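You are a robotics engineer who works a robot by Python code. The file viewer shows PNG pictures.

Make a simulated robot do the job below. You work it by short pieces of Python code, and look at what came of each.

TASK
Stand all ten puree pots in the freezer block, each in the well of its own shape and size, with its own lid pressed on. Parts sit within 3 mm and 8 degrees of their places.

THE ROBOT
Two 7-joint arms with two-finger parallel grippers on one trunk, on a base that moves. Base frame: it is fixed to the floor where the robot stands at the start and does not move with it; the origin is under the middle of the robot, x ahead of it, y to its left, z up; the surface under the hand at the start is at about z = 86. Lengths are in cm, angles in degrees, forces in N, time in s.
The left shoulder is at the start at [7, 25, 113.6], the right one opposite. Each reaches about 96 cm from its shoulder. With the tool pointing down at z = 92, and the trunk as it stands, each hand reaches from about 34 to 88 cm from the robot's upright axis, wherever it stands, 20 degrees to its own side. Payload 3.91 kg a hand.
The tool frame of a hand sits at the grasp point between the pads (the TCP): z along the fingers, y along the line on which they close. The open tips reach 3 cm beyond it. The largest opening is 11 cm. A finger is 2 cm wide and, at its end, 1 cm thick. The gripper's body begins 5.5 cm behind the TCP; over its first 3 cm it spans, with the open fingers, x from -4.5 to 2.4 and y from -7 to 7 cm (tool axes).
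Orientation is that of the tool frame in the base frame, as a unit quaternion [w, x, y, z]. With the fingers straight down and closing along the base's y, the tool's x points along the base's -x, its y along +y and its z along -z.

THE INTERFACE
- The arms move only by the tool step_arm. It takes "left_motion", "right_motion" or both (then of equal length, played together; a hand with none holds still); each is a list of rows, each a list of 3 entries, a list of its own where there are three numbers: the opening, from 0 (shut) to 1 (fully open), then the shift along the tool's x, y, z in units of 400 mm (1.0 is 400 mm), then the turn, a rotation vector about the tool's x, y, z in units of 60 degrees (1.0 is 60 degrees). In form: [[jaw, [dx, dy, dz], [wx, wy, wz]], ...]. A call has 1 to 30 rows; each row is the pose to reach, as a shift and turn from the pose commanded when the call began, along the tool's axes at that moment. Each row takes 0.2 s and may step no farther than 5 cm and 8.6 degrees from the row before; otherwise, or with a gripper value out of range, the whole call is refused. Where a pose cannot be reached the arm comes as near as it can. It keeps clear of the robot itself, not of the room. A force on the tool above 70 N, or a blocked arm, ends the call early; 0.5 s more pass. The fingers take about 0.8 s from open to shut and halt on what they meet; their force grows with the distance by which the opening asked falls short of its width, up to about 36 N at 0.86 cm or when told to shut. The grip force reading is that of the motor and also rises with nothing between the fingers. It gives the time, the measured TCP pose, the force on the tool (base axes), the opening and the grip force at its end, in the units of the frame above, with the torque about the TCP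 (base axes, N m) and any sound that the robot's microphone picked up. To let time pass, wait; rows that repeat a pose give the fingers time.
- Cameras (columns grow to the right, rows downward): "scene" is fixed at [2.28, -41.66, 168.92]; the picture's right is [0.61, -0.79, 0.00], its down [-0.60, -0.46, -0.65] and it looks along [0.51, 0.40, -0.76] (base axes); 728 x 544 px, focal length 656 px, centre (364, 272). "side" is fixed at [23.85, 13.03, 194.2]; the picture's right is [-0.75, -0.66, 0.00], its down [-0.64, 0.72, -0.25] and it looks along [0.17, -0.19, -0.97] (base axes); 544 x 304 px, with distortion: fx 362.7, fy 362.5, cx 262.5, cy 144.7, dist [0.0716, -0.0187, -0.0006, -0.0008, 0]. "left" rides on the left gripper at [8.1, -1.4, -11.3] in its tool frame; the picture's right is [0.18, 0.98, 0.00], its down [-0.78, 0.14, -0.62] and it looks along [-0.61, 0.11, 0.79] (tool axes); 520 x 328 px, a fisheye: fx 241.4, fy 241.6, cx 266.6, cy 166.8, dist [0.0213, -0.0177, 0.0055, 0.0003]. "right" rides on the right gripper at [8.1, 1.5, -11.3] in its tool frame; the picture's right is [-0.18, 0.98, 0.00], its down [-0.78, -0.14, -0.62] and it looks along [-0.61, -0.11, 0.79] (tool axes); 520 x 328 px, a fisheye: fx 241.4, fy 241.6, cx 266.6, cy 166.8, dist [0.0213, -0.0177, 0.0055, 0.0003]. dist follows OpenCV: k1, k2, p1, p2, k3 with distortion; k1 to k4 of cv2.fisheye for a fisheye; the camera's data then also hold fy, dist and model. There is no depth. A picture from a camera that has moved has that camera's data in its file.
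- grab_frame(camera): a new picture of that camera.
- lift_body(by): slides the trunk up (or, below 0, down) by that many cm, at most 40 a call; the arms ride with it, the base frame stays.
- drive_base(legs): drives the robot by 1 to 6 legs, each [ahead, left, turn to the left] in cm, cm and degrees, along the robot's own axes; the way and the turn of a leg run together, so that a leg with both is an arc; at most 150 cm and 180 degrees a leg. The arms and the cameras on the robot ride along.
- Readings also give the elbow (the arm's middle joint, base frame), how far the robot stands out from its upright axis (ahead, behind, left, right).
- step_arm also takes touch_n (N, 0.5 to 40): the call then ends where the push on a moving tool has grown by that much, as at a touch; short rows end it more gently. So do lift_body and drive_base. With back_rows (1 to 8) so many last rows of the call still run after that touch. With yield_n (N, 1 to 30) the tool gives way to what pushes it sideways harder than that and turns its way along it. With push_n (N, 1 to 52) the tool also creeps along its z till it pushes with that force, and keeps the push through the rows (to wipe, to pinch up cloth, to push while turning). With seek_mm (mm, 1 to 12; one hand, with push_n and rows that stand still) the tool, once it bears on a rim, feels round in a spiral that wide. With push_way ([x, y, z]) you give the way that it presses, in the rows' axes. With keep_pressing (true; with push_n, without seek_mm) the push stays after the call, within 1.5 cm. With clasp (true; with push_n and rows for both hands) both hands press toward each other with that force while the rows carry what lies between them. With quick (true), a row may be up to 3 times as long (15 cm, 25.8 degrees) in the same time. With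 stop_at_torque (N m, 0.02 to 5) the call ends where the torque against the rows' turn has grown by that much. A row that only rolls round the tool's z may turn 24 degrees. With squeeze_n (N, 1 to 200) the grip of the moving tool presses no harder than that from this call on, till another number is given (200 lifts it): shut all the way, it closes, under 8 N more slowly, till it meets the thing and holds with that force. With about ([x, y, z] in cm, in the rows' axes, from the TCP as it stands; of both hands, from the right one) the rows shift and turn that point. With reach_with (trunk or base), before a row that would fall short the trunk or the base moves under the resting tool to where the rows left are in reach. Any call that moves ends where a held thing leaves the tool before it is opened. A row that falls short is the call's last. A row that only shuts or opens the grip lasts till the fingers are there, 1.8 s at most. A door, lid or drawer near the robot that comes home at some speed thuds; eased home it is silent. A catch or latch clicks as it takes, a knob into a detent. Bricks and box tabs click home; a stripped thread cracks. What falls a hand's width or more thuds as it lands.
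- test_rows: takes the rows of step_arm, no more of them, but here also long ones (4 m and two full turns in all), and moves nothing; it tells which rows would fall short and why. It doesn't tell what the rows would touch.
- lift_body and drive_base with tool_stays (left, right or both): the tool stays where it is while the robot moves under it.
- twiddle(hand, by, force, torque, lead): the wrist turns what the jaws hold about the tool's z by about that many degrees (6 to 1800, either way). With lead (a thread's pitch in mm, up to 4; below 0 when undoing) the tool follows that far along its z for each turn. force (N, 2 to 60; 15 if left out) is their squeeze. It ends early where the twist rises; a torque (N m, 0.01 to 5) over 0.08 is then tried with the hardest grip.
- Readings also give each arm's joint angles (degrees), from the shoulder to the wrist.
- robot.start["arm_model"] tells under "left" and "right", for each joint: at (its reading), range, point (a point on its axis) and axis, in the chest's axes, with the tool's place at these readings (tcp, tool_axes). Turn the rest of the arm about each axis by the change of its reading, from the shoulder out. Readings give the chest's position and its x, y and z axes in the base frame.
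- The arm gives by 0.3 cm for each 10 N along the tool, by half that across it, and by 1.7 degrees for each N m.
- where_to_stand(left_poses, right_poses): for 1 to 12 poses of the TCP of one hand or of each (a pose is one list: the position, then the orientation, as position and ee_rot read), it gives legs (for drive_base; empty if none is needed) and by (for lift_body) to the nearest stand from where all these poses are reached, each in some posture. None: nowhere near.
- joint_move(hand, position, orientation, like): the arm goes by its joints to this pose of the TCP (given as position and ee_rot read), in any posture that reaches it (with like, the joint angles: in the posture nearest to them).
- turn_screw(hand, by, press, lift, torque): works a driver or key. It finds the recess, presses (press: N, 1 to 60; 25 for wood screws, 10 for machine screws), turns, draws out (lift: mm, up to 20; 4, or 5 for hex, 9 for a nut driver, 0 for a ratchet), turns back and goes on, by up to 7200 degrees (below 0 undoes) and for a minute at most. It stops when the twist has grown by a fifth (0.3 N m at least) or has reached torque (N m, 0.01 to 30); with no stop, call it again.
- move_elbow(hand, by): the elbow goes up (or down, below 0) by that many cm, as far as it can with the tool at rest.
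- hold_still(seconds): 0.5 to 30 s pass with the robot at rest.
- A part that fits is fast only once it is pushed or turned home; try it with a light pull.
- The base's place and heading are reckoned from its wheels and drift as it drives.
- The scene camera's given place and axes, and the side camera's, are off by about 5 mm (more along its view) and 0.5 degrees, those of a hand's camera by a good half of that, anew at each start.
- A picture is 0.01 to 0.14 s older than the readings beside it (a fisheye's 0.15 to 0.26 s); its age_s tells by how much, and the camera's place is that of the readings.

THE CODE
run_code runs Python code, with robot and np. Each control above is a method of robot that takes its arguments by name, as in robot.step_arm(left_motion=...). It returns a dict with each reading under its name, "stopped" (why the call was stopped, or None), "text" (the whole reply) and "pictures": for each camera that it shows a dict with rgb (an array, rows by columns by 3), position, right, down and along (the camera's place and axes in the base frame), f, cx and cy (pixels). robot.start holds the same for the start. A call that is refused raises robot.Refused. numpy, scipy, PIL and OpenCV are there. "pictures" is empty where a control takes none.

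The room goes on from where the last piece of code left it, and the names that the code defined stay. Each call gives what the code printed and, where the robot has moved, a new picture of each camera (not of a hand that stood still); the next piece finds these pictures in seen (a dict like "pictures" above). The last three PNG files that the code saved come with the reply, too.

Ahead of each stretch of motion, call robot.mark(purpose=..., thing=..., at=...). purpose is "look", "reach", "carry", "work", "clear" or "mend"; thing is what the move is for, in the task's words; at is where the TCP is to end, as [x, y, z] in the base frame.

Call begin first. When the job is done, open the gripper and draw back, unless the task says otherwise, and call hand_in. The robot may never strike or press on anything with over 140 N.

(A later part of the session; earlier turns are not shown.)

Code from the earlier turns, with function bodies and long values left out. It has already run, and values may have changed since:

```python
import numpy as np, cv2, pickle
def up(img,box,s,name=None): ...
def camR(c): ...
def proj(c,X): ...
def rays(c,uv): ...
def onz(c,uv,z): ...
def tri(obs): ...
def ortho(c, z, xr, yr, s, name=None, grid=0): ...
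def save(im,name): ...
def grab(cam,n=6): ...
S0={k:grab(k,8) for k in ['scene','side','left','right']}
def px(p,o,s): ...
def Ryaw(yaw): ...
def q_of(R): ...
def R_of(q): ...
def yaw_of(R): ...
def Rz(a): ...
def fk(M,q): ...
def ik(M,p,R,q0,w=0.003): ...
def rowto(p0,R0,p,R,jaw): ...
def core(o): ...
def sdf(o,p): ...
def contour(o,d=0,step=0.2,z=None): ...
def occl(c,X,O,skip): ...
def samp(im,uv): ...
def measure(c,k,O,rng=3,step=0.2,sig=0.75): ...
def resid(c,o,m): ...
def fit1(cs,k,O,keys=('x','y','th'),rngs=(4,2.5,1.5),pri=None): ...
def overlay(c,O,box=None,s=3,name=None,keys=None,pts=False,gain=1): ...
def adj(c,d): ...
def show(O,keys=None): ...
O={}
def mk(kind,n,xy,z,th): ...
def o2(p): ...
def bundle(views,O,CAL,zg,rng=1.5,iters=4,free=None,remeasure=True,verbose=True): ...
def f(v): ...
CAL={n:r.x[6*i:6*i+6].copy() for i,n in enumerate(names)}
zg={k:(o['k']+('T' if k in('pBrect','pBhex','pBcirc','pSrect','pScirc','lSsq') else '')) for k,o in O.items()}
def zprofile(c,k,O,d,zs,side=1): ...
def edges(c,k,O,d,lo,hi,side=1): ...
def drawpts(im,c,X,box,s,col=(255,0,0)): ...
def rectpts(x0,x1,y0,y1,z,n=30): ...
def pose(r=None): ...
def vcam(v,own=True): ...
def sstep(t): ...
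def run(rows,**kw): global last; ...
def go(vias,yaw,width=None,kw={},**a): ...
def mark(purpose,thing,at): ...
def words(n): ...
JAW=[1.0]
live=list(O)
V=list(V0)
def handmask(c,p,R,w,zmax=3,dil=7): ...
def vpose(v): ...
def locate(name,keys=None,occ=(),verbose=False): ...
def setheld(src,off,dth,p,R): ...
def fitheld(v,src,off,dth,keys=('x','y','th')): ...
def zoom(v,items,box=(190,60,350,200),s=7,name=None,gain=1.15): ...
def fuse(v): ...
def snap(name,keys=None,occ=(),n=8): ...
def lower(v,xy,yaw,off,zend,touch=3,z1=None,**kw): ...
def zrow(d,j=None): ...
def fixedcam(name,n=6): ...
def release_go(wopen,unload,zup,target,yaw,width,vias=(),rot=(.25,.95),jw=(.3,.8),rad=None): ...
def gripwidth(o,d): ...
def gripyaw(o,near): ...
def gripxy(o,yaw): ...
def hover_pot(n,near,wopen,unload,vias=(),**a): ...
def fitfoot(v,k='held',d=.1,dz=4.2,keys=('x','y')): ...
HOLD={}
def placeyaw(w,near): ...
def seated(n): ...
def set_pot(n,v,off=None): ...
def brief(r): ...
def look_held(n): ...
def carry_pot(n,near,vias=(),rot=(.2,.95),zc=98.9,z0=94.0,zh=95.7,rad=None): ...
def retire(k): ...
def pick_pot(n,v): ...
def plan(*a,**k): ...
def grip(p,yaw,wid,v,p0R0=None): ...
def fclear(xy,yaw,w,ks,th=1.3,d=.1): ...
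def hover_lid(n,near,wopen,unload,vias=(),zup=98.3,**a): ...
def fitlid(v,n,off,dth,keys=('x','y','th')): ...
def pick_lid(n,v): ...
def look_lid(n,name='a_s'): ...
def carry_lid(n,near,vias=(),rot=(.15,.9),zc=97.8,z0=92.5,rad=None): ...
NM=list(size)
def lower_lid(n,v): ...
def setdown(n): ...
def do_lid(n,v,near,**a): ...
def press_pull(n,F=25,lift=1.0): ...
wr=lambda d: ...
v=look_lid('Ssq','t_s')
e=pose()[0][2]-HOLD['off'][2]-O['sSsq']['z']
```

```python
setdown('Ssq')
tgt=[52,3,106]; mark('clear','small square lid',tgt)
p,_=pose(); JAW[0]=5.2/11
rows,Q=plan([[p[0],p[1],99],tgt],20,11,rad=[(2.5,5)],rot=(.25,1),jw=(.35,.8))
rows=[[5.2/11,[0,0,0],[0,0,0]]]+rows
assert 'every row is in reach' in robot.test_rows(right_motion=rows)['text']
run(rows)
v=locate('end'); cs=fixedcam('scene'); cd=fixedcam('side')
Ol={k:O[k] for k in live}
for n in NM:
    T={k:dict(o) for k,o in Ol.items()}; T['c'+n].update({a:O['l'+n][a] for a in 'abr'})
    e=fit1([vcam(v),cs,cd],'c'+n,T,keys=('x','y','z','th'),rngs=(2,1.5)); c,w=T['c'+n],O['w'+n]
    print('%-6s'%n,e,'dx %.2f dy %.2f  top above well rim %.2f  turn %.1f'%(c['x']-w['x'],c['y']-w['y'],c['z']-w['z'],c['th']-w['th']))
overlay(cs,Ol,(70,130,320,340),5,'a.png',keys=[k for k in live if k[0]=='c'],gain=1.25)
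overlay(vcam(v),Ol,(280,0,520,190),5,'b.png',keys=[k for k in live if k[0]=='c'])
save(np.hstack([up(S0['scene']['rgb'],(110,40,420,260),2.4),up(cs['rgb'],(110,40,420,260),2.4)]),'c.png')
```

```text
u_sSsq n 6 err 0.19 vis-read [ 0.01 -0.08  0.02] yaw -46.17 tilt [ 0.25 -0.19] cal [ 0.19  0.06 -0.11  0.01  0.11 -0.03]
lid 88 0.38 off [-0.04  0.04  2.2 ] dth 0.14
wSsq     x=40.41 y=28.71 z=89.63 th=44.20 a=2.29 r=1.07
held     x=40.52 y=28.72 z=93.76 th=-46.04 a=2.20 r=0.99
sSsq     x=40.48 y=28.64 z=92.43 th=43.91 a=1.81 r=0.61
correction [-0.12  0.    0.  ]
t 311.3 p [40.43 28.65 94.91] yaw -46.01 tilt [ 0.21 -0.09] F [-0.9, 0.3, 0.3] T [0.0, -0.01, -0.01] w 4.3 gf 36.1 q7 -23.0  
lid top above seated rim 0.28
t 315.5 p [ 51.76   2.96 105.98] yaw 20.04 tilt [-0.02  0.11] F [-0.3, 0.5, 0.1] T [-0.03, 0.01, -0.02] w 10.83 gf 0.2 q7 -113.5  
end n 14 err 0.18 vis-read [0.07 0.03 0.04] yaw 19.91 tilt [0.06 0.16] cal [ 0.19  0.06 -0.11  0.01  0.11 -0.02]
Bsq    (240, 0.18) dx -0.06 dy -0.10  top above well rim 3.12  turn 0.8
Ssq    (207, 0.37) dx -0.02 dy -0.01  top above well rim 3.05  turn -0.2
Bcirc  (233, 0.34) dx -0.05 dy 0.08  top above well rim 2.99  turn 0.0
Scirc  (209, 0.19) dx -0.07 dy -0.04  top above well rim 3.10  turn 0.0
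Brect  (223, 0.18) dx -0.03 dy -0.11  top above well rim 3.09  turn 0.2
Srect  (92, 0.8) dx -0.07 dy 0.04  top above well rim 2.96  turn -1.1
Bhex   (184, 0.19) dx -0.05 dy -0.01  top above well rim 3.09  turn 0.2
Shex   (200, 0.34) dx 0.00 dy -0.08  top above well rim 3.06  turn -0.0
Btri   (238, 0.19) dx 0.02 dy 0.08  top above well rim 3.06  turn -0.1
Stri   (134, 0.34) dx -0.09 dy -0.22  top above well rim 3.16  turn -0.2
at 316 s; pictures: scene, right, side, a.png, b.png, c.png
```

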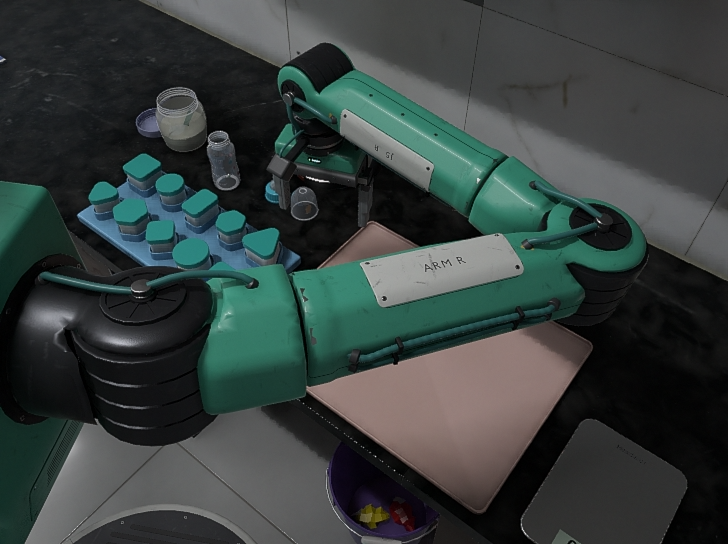

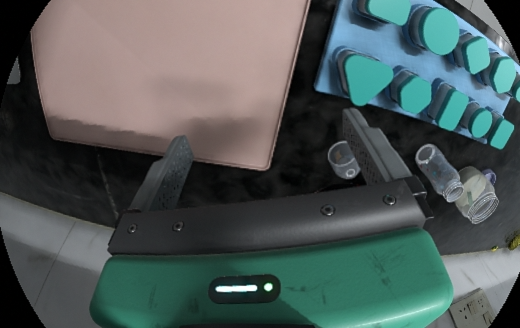

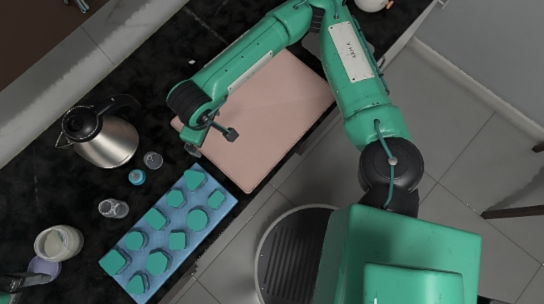

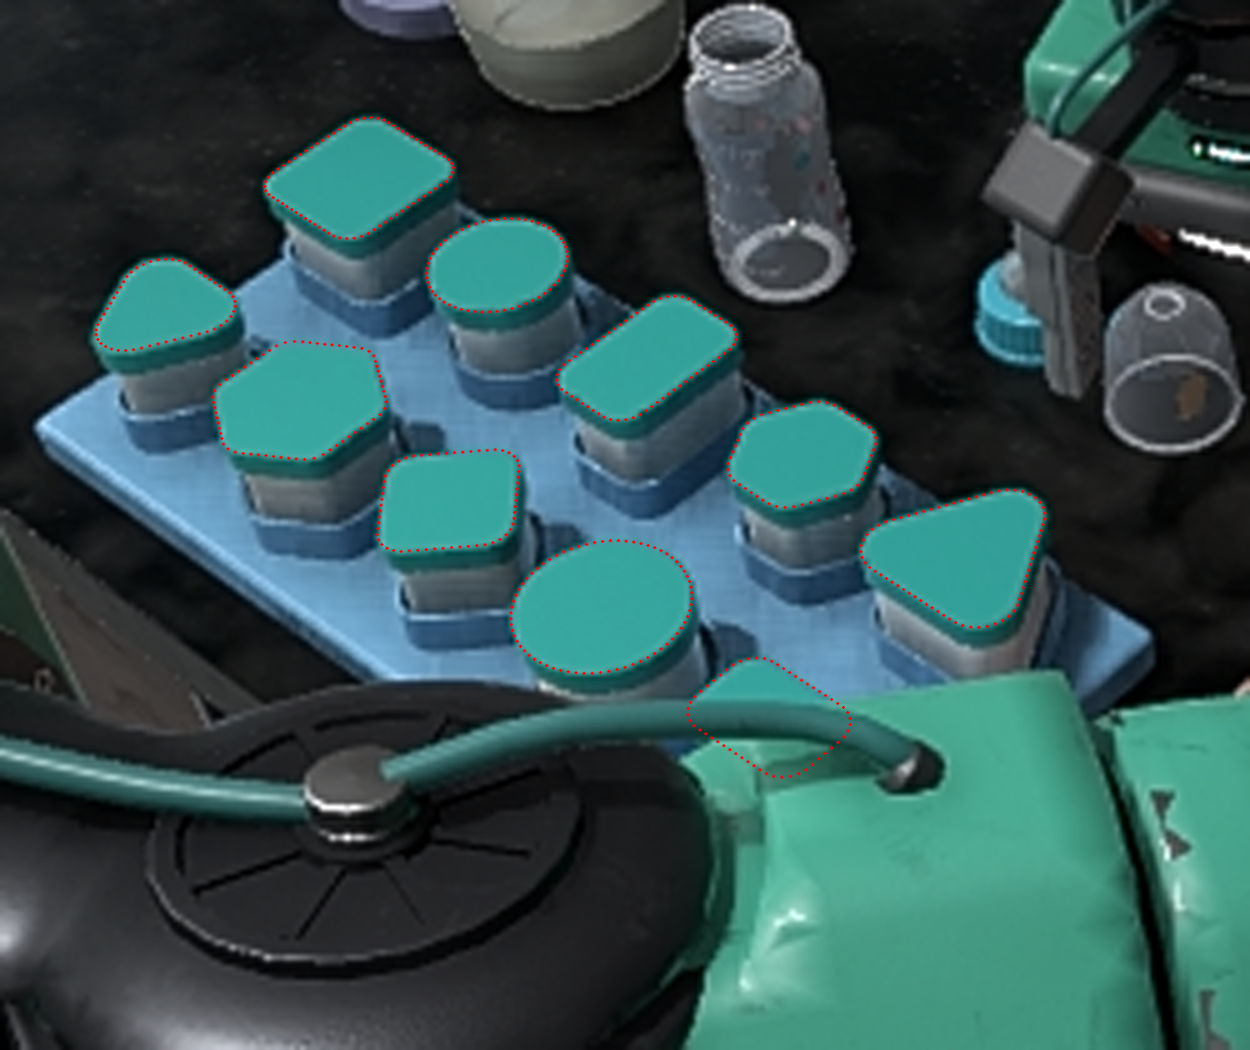

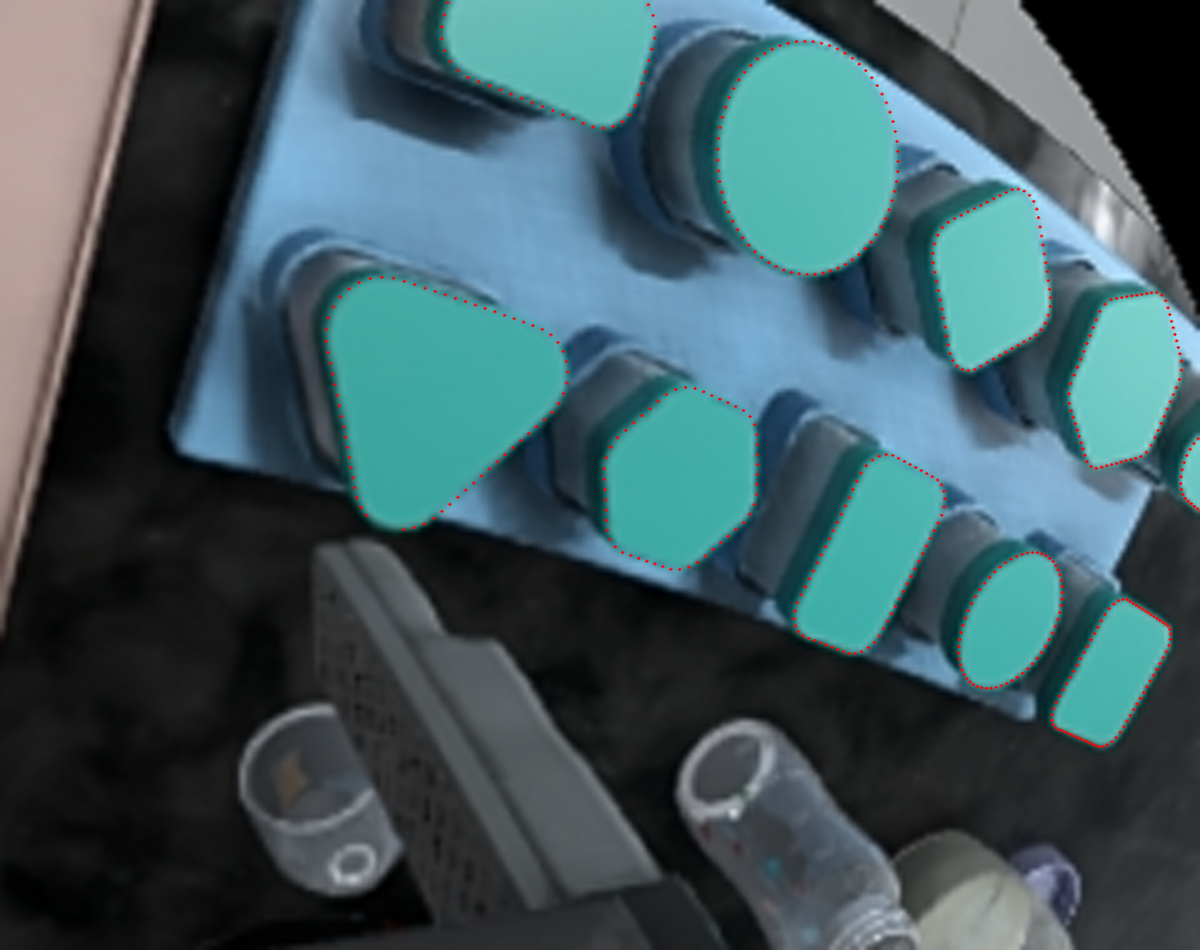

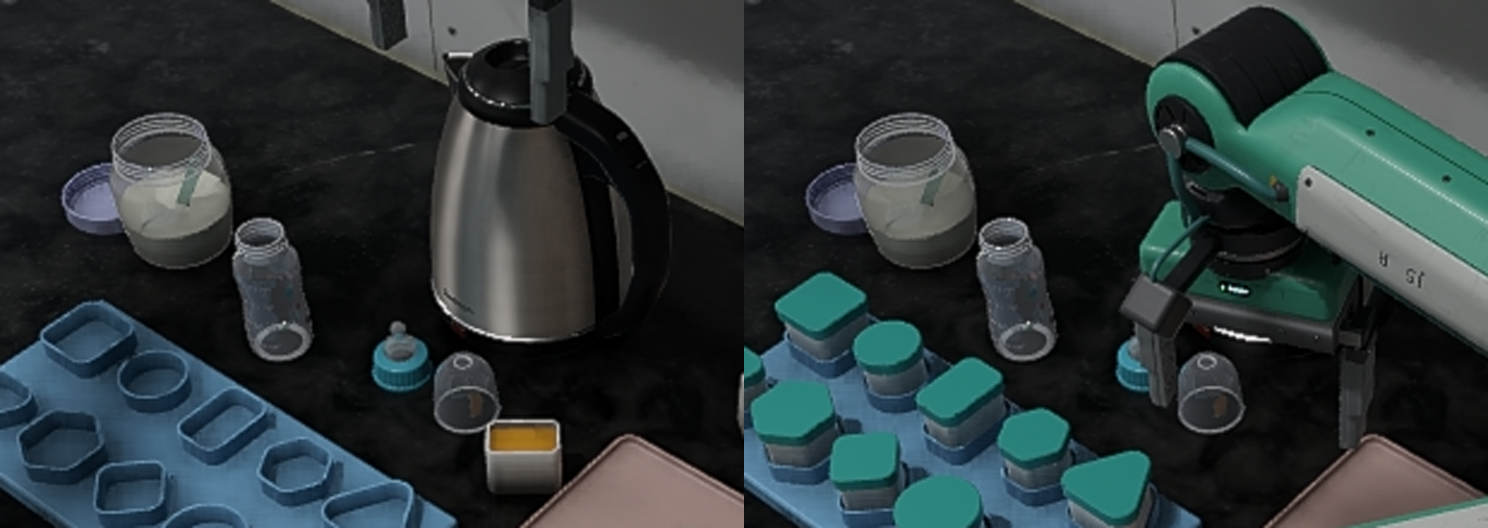

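```python
for n in NM: zg['c'+n]='c'+n
bundle(V,O,CAL,zg,1.5,remeasure=False,verbose=False)
for n in NM:
    c,w=O['c'+n],O['w'+n]; print('%-6s views %d'%(n,sum('c'+n in vv['ms'] for vv in V)),'dx %.2f dy %.2f top %.2f turn %.1f  size vs lid %.2f'%(c['x']-w['x'],c['y']-w['y'],c['z']-w['z'],c['th']-w['th'],c['a']-O['l'+n]['a']))
```

```text
Bsq    views 7 dx -0.03 dy -0.00 top 3.04 turn 0.1  size vs lid 0.01
Ssq    views 1 dx 0.01 dy -0.00 top 3.05 turn -0.5  size vs lid -0.05
Bcirc  views 10 dx -0.07 dy 0.05 top 3.03 turn 0.0  size vs lid -0.02
Scirc  views 4 dx -0.05 dy 0.04 top 3.04 turn 0.0  size vs lid 0.01
Brect  views 9 dx -0.01 dy -0.05 top 3.03 turn -0.4  size vs lid -0.01
Srect  views 4 dx -0.01 dy -0.01 top 3.02 turn 0.7  size vs lid -0.00
Bhex   views 11 dx -0.00 dy 0.09 top 3.10 turn 0.1  size vs lid -0.03
Shex   views 7 dx 0.02 dy -0.06 top 3.03 turn -0.7  size vs lid 0.01
Btri   views 1 dx 0.02 dy 0.07 top 3.05 turn -0.0  size vs lid 0.00
Stri   views 4 dx 0.04 dy -0.06 top 3.08 turn -0.3  size vs lid -0.08
at 316 s; pictures: none, as the robot has not moved
```

Request:
hand_in()

```text
Handed in.
```

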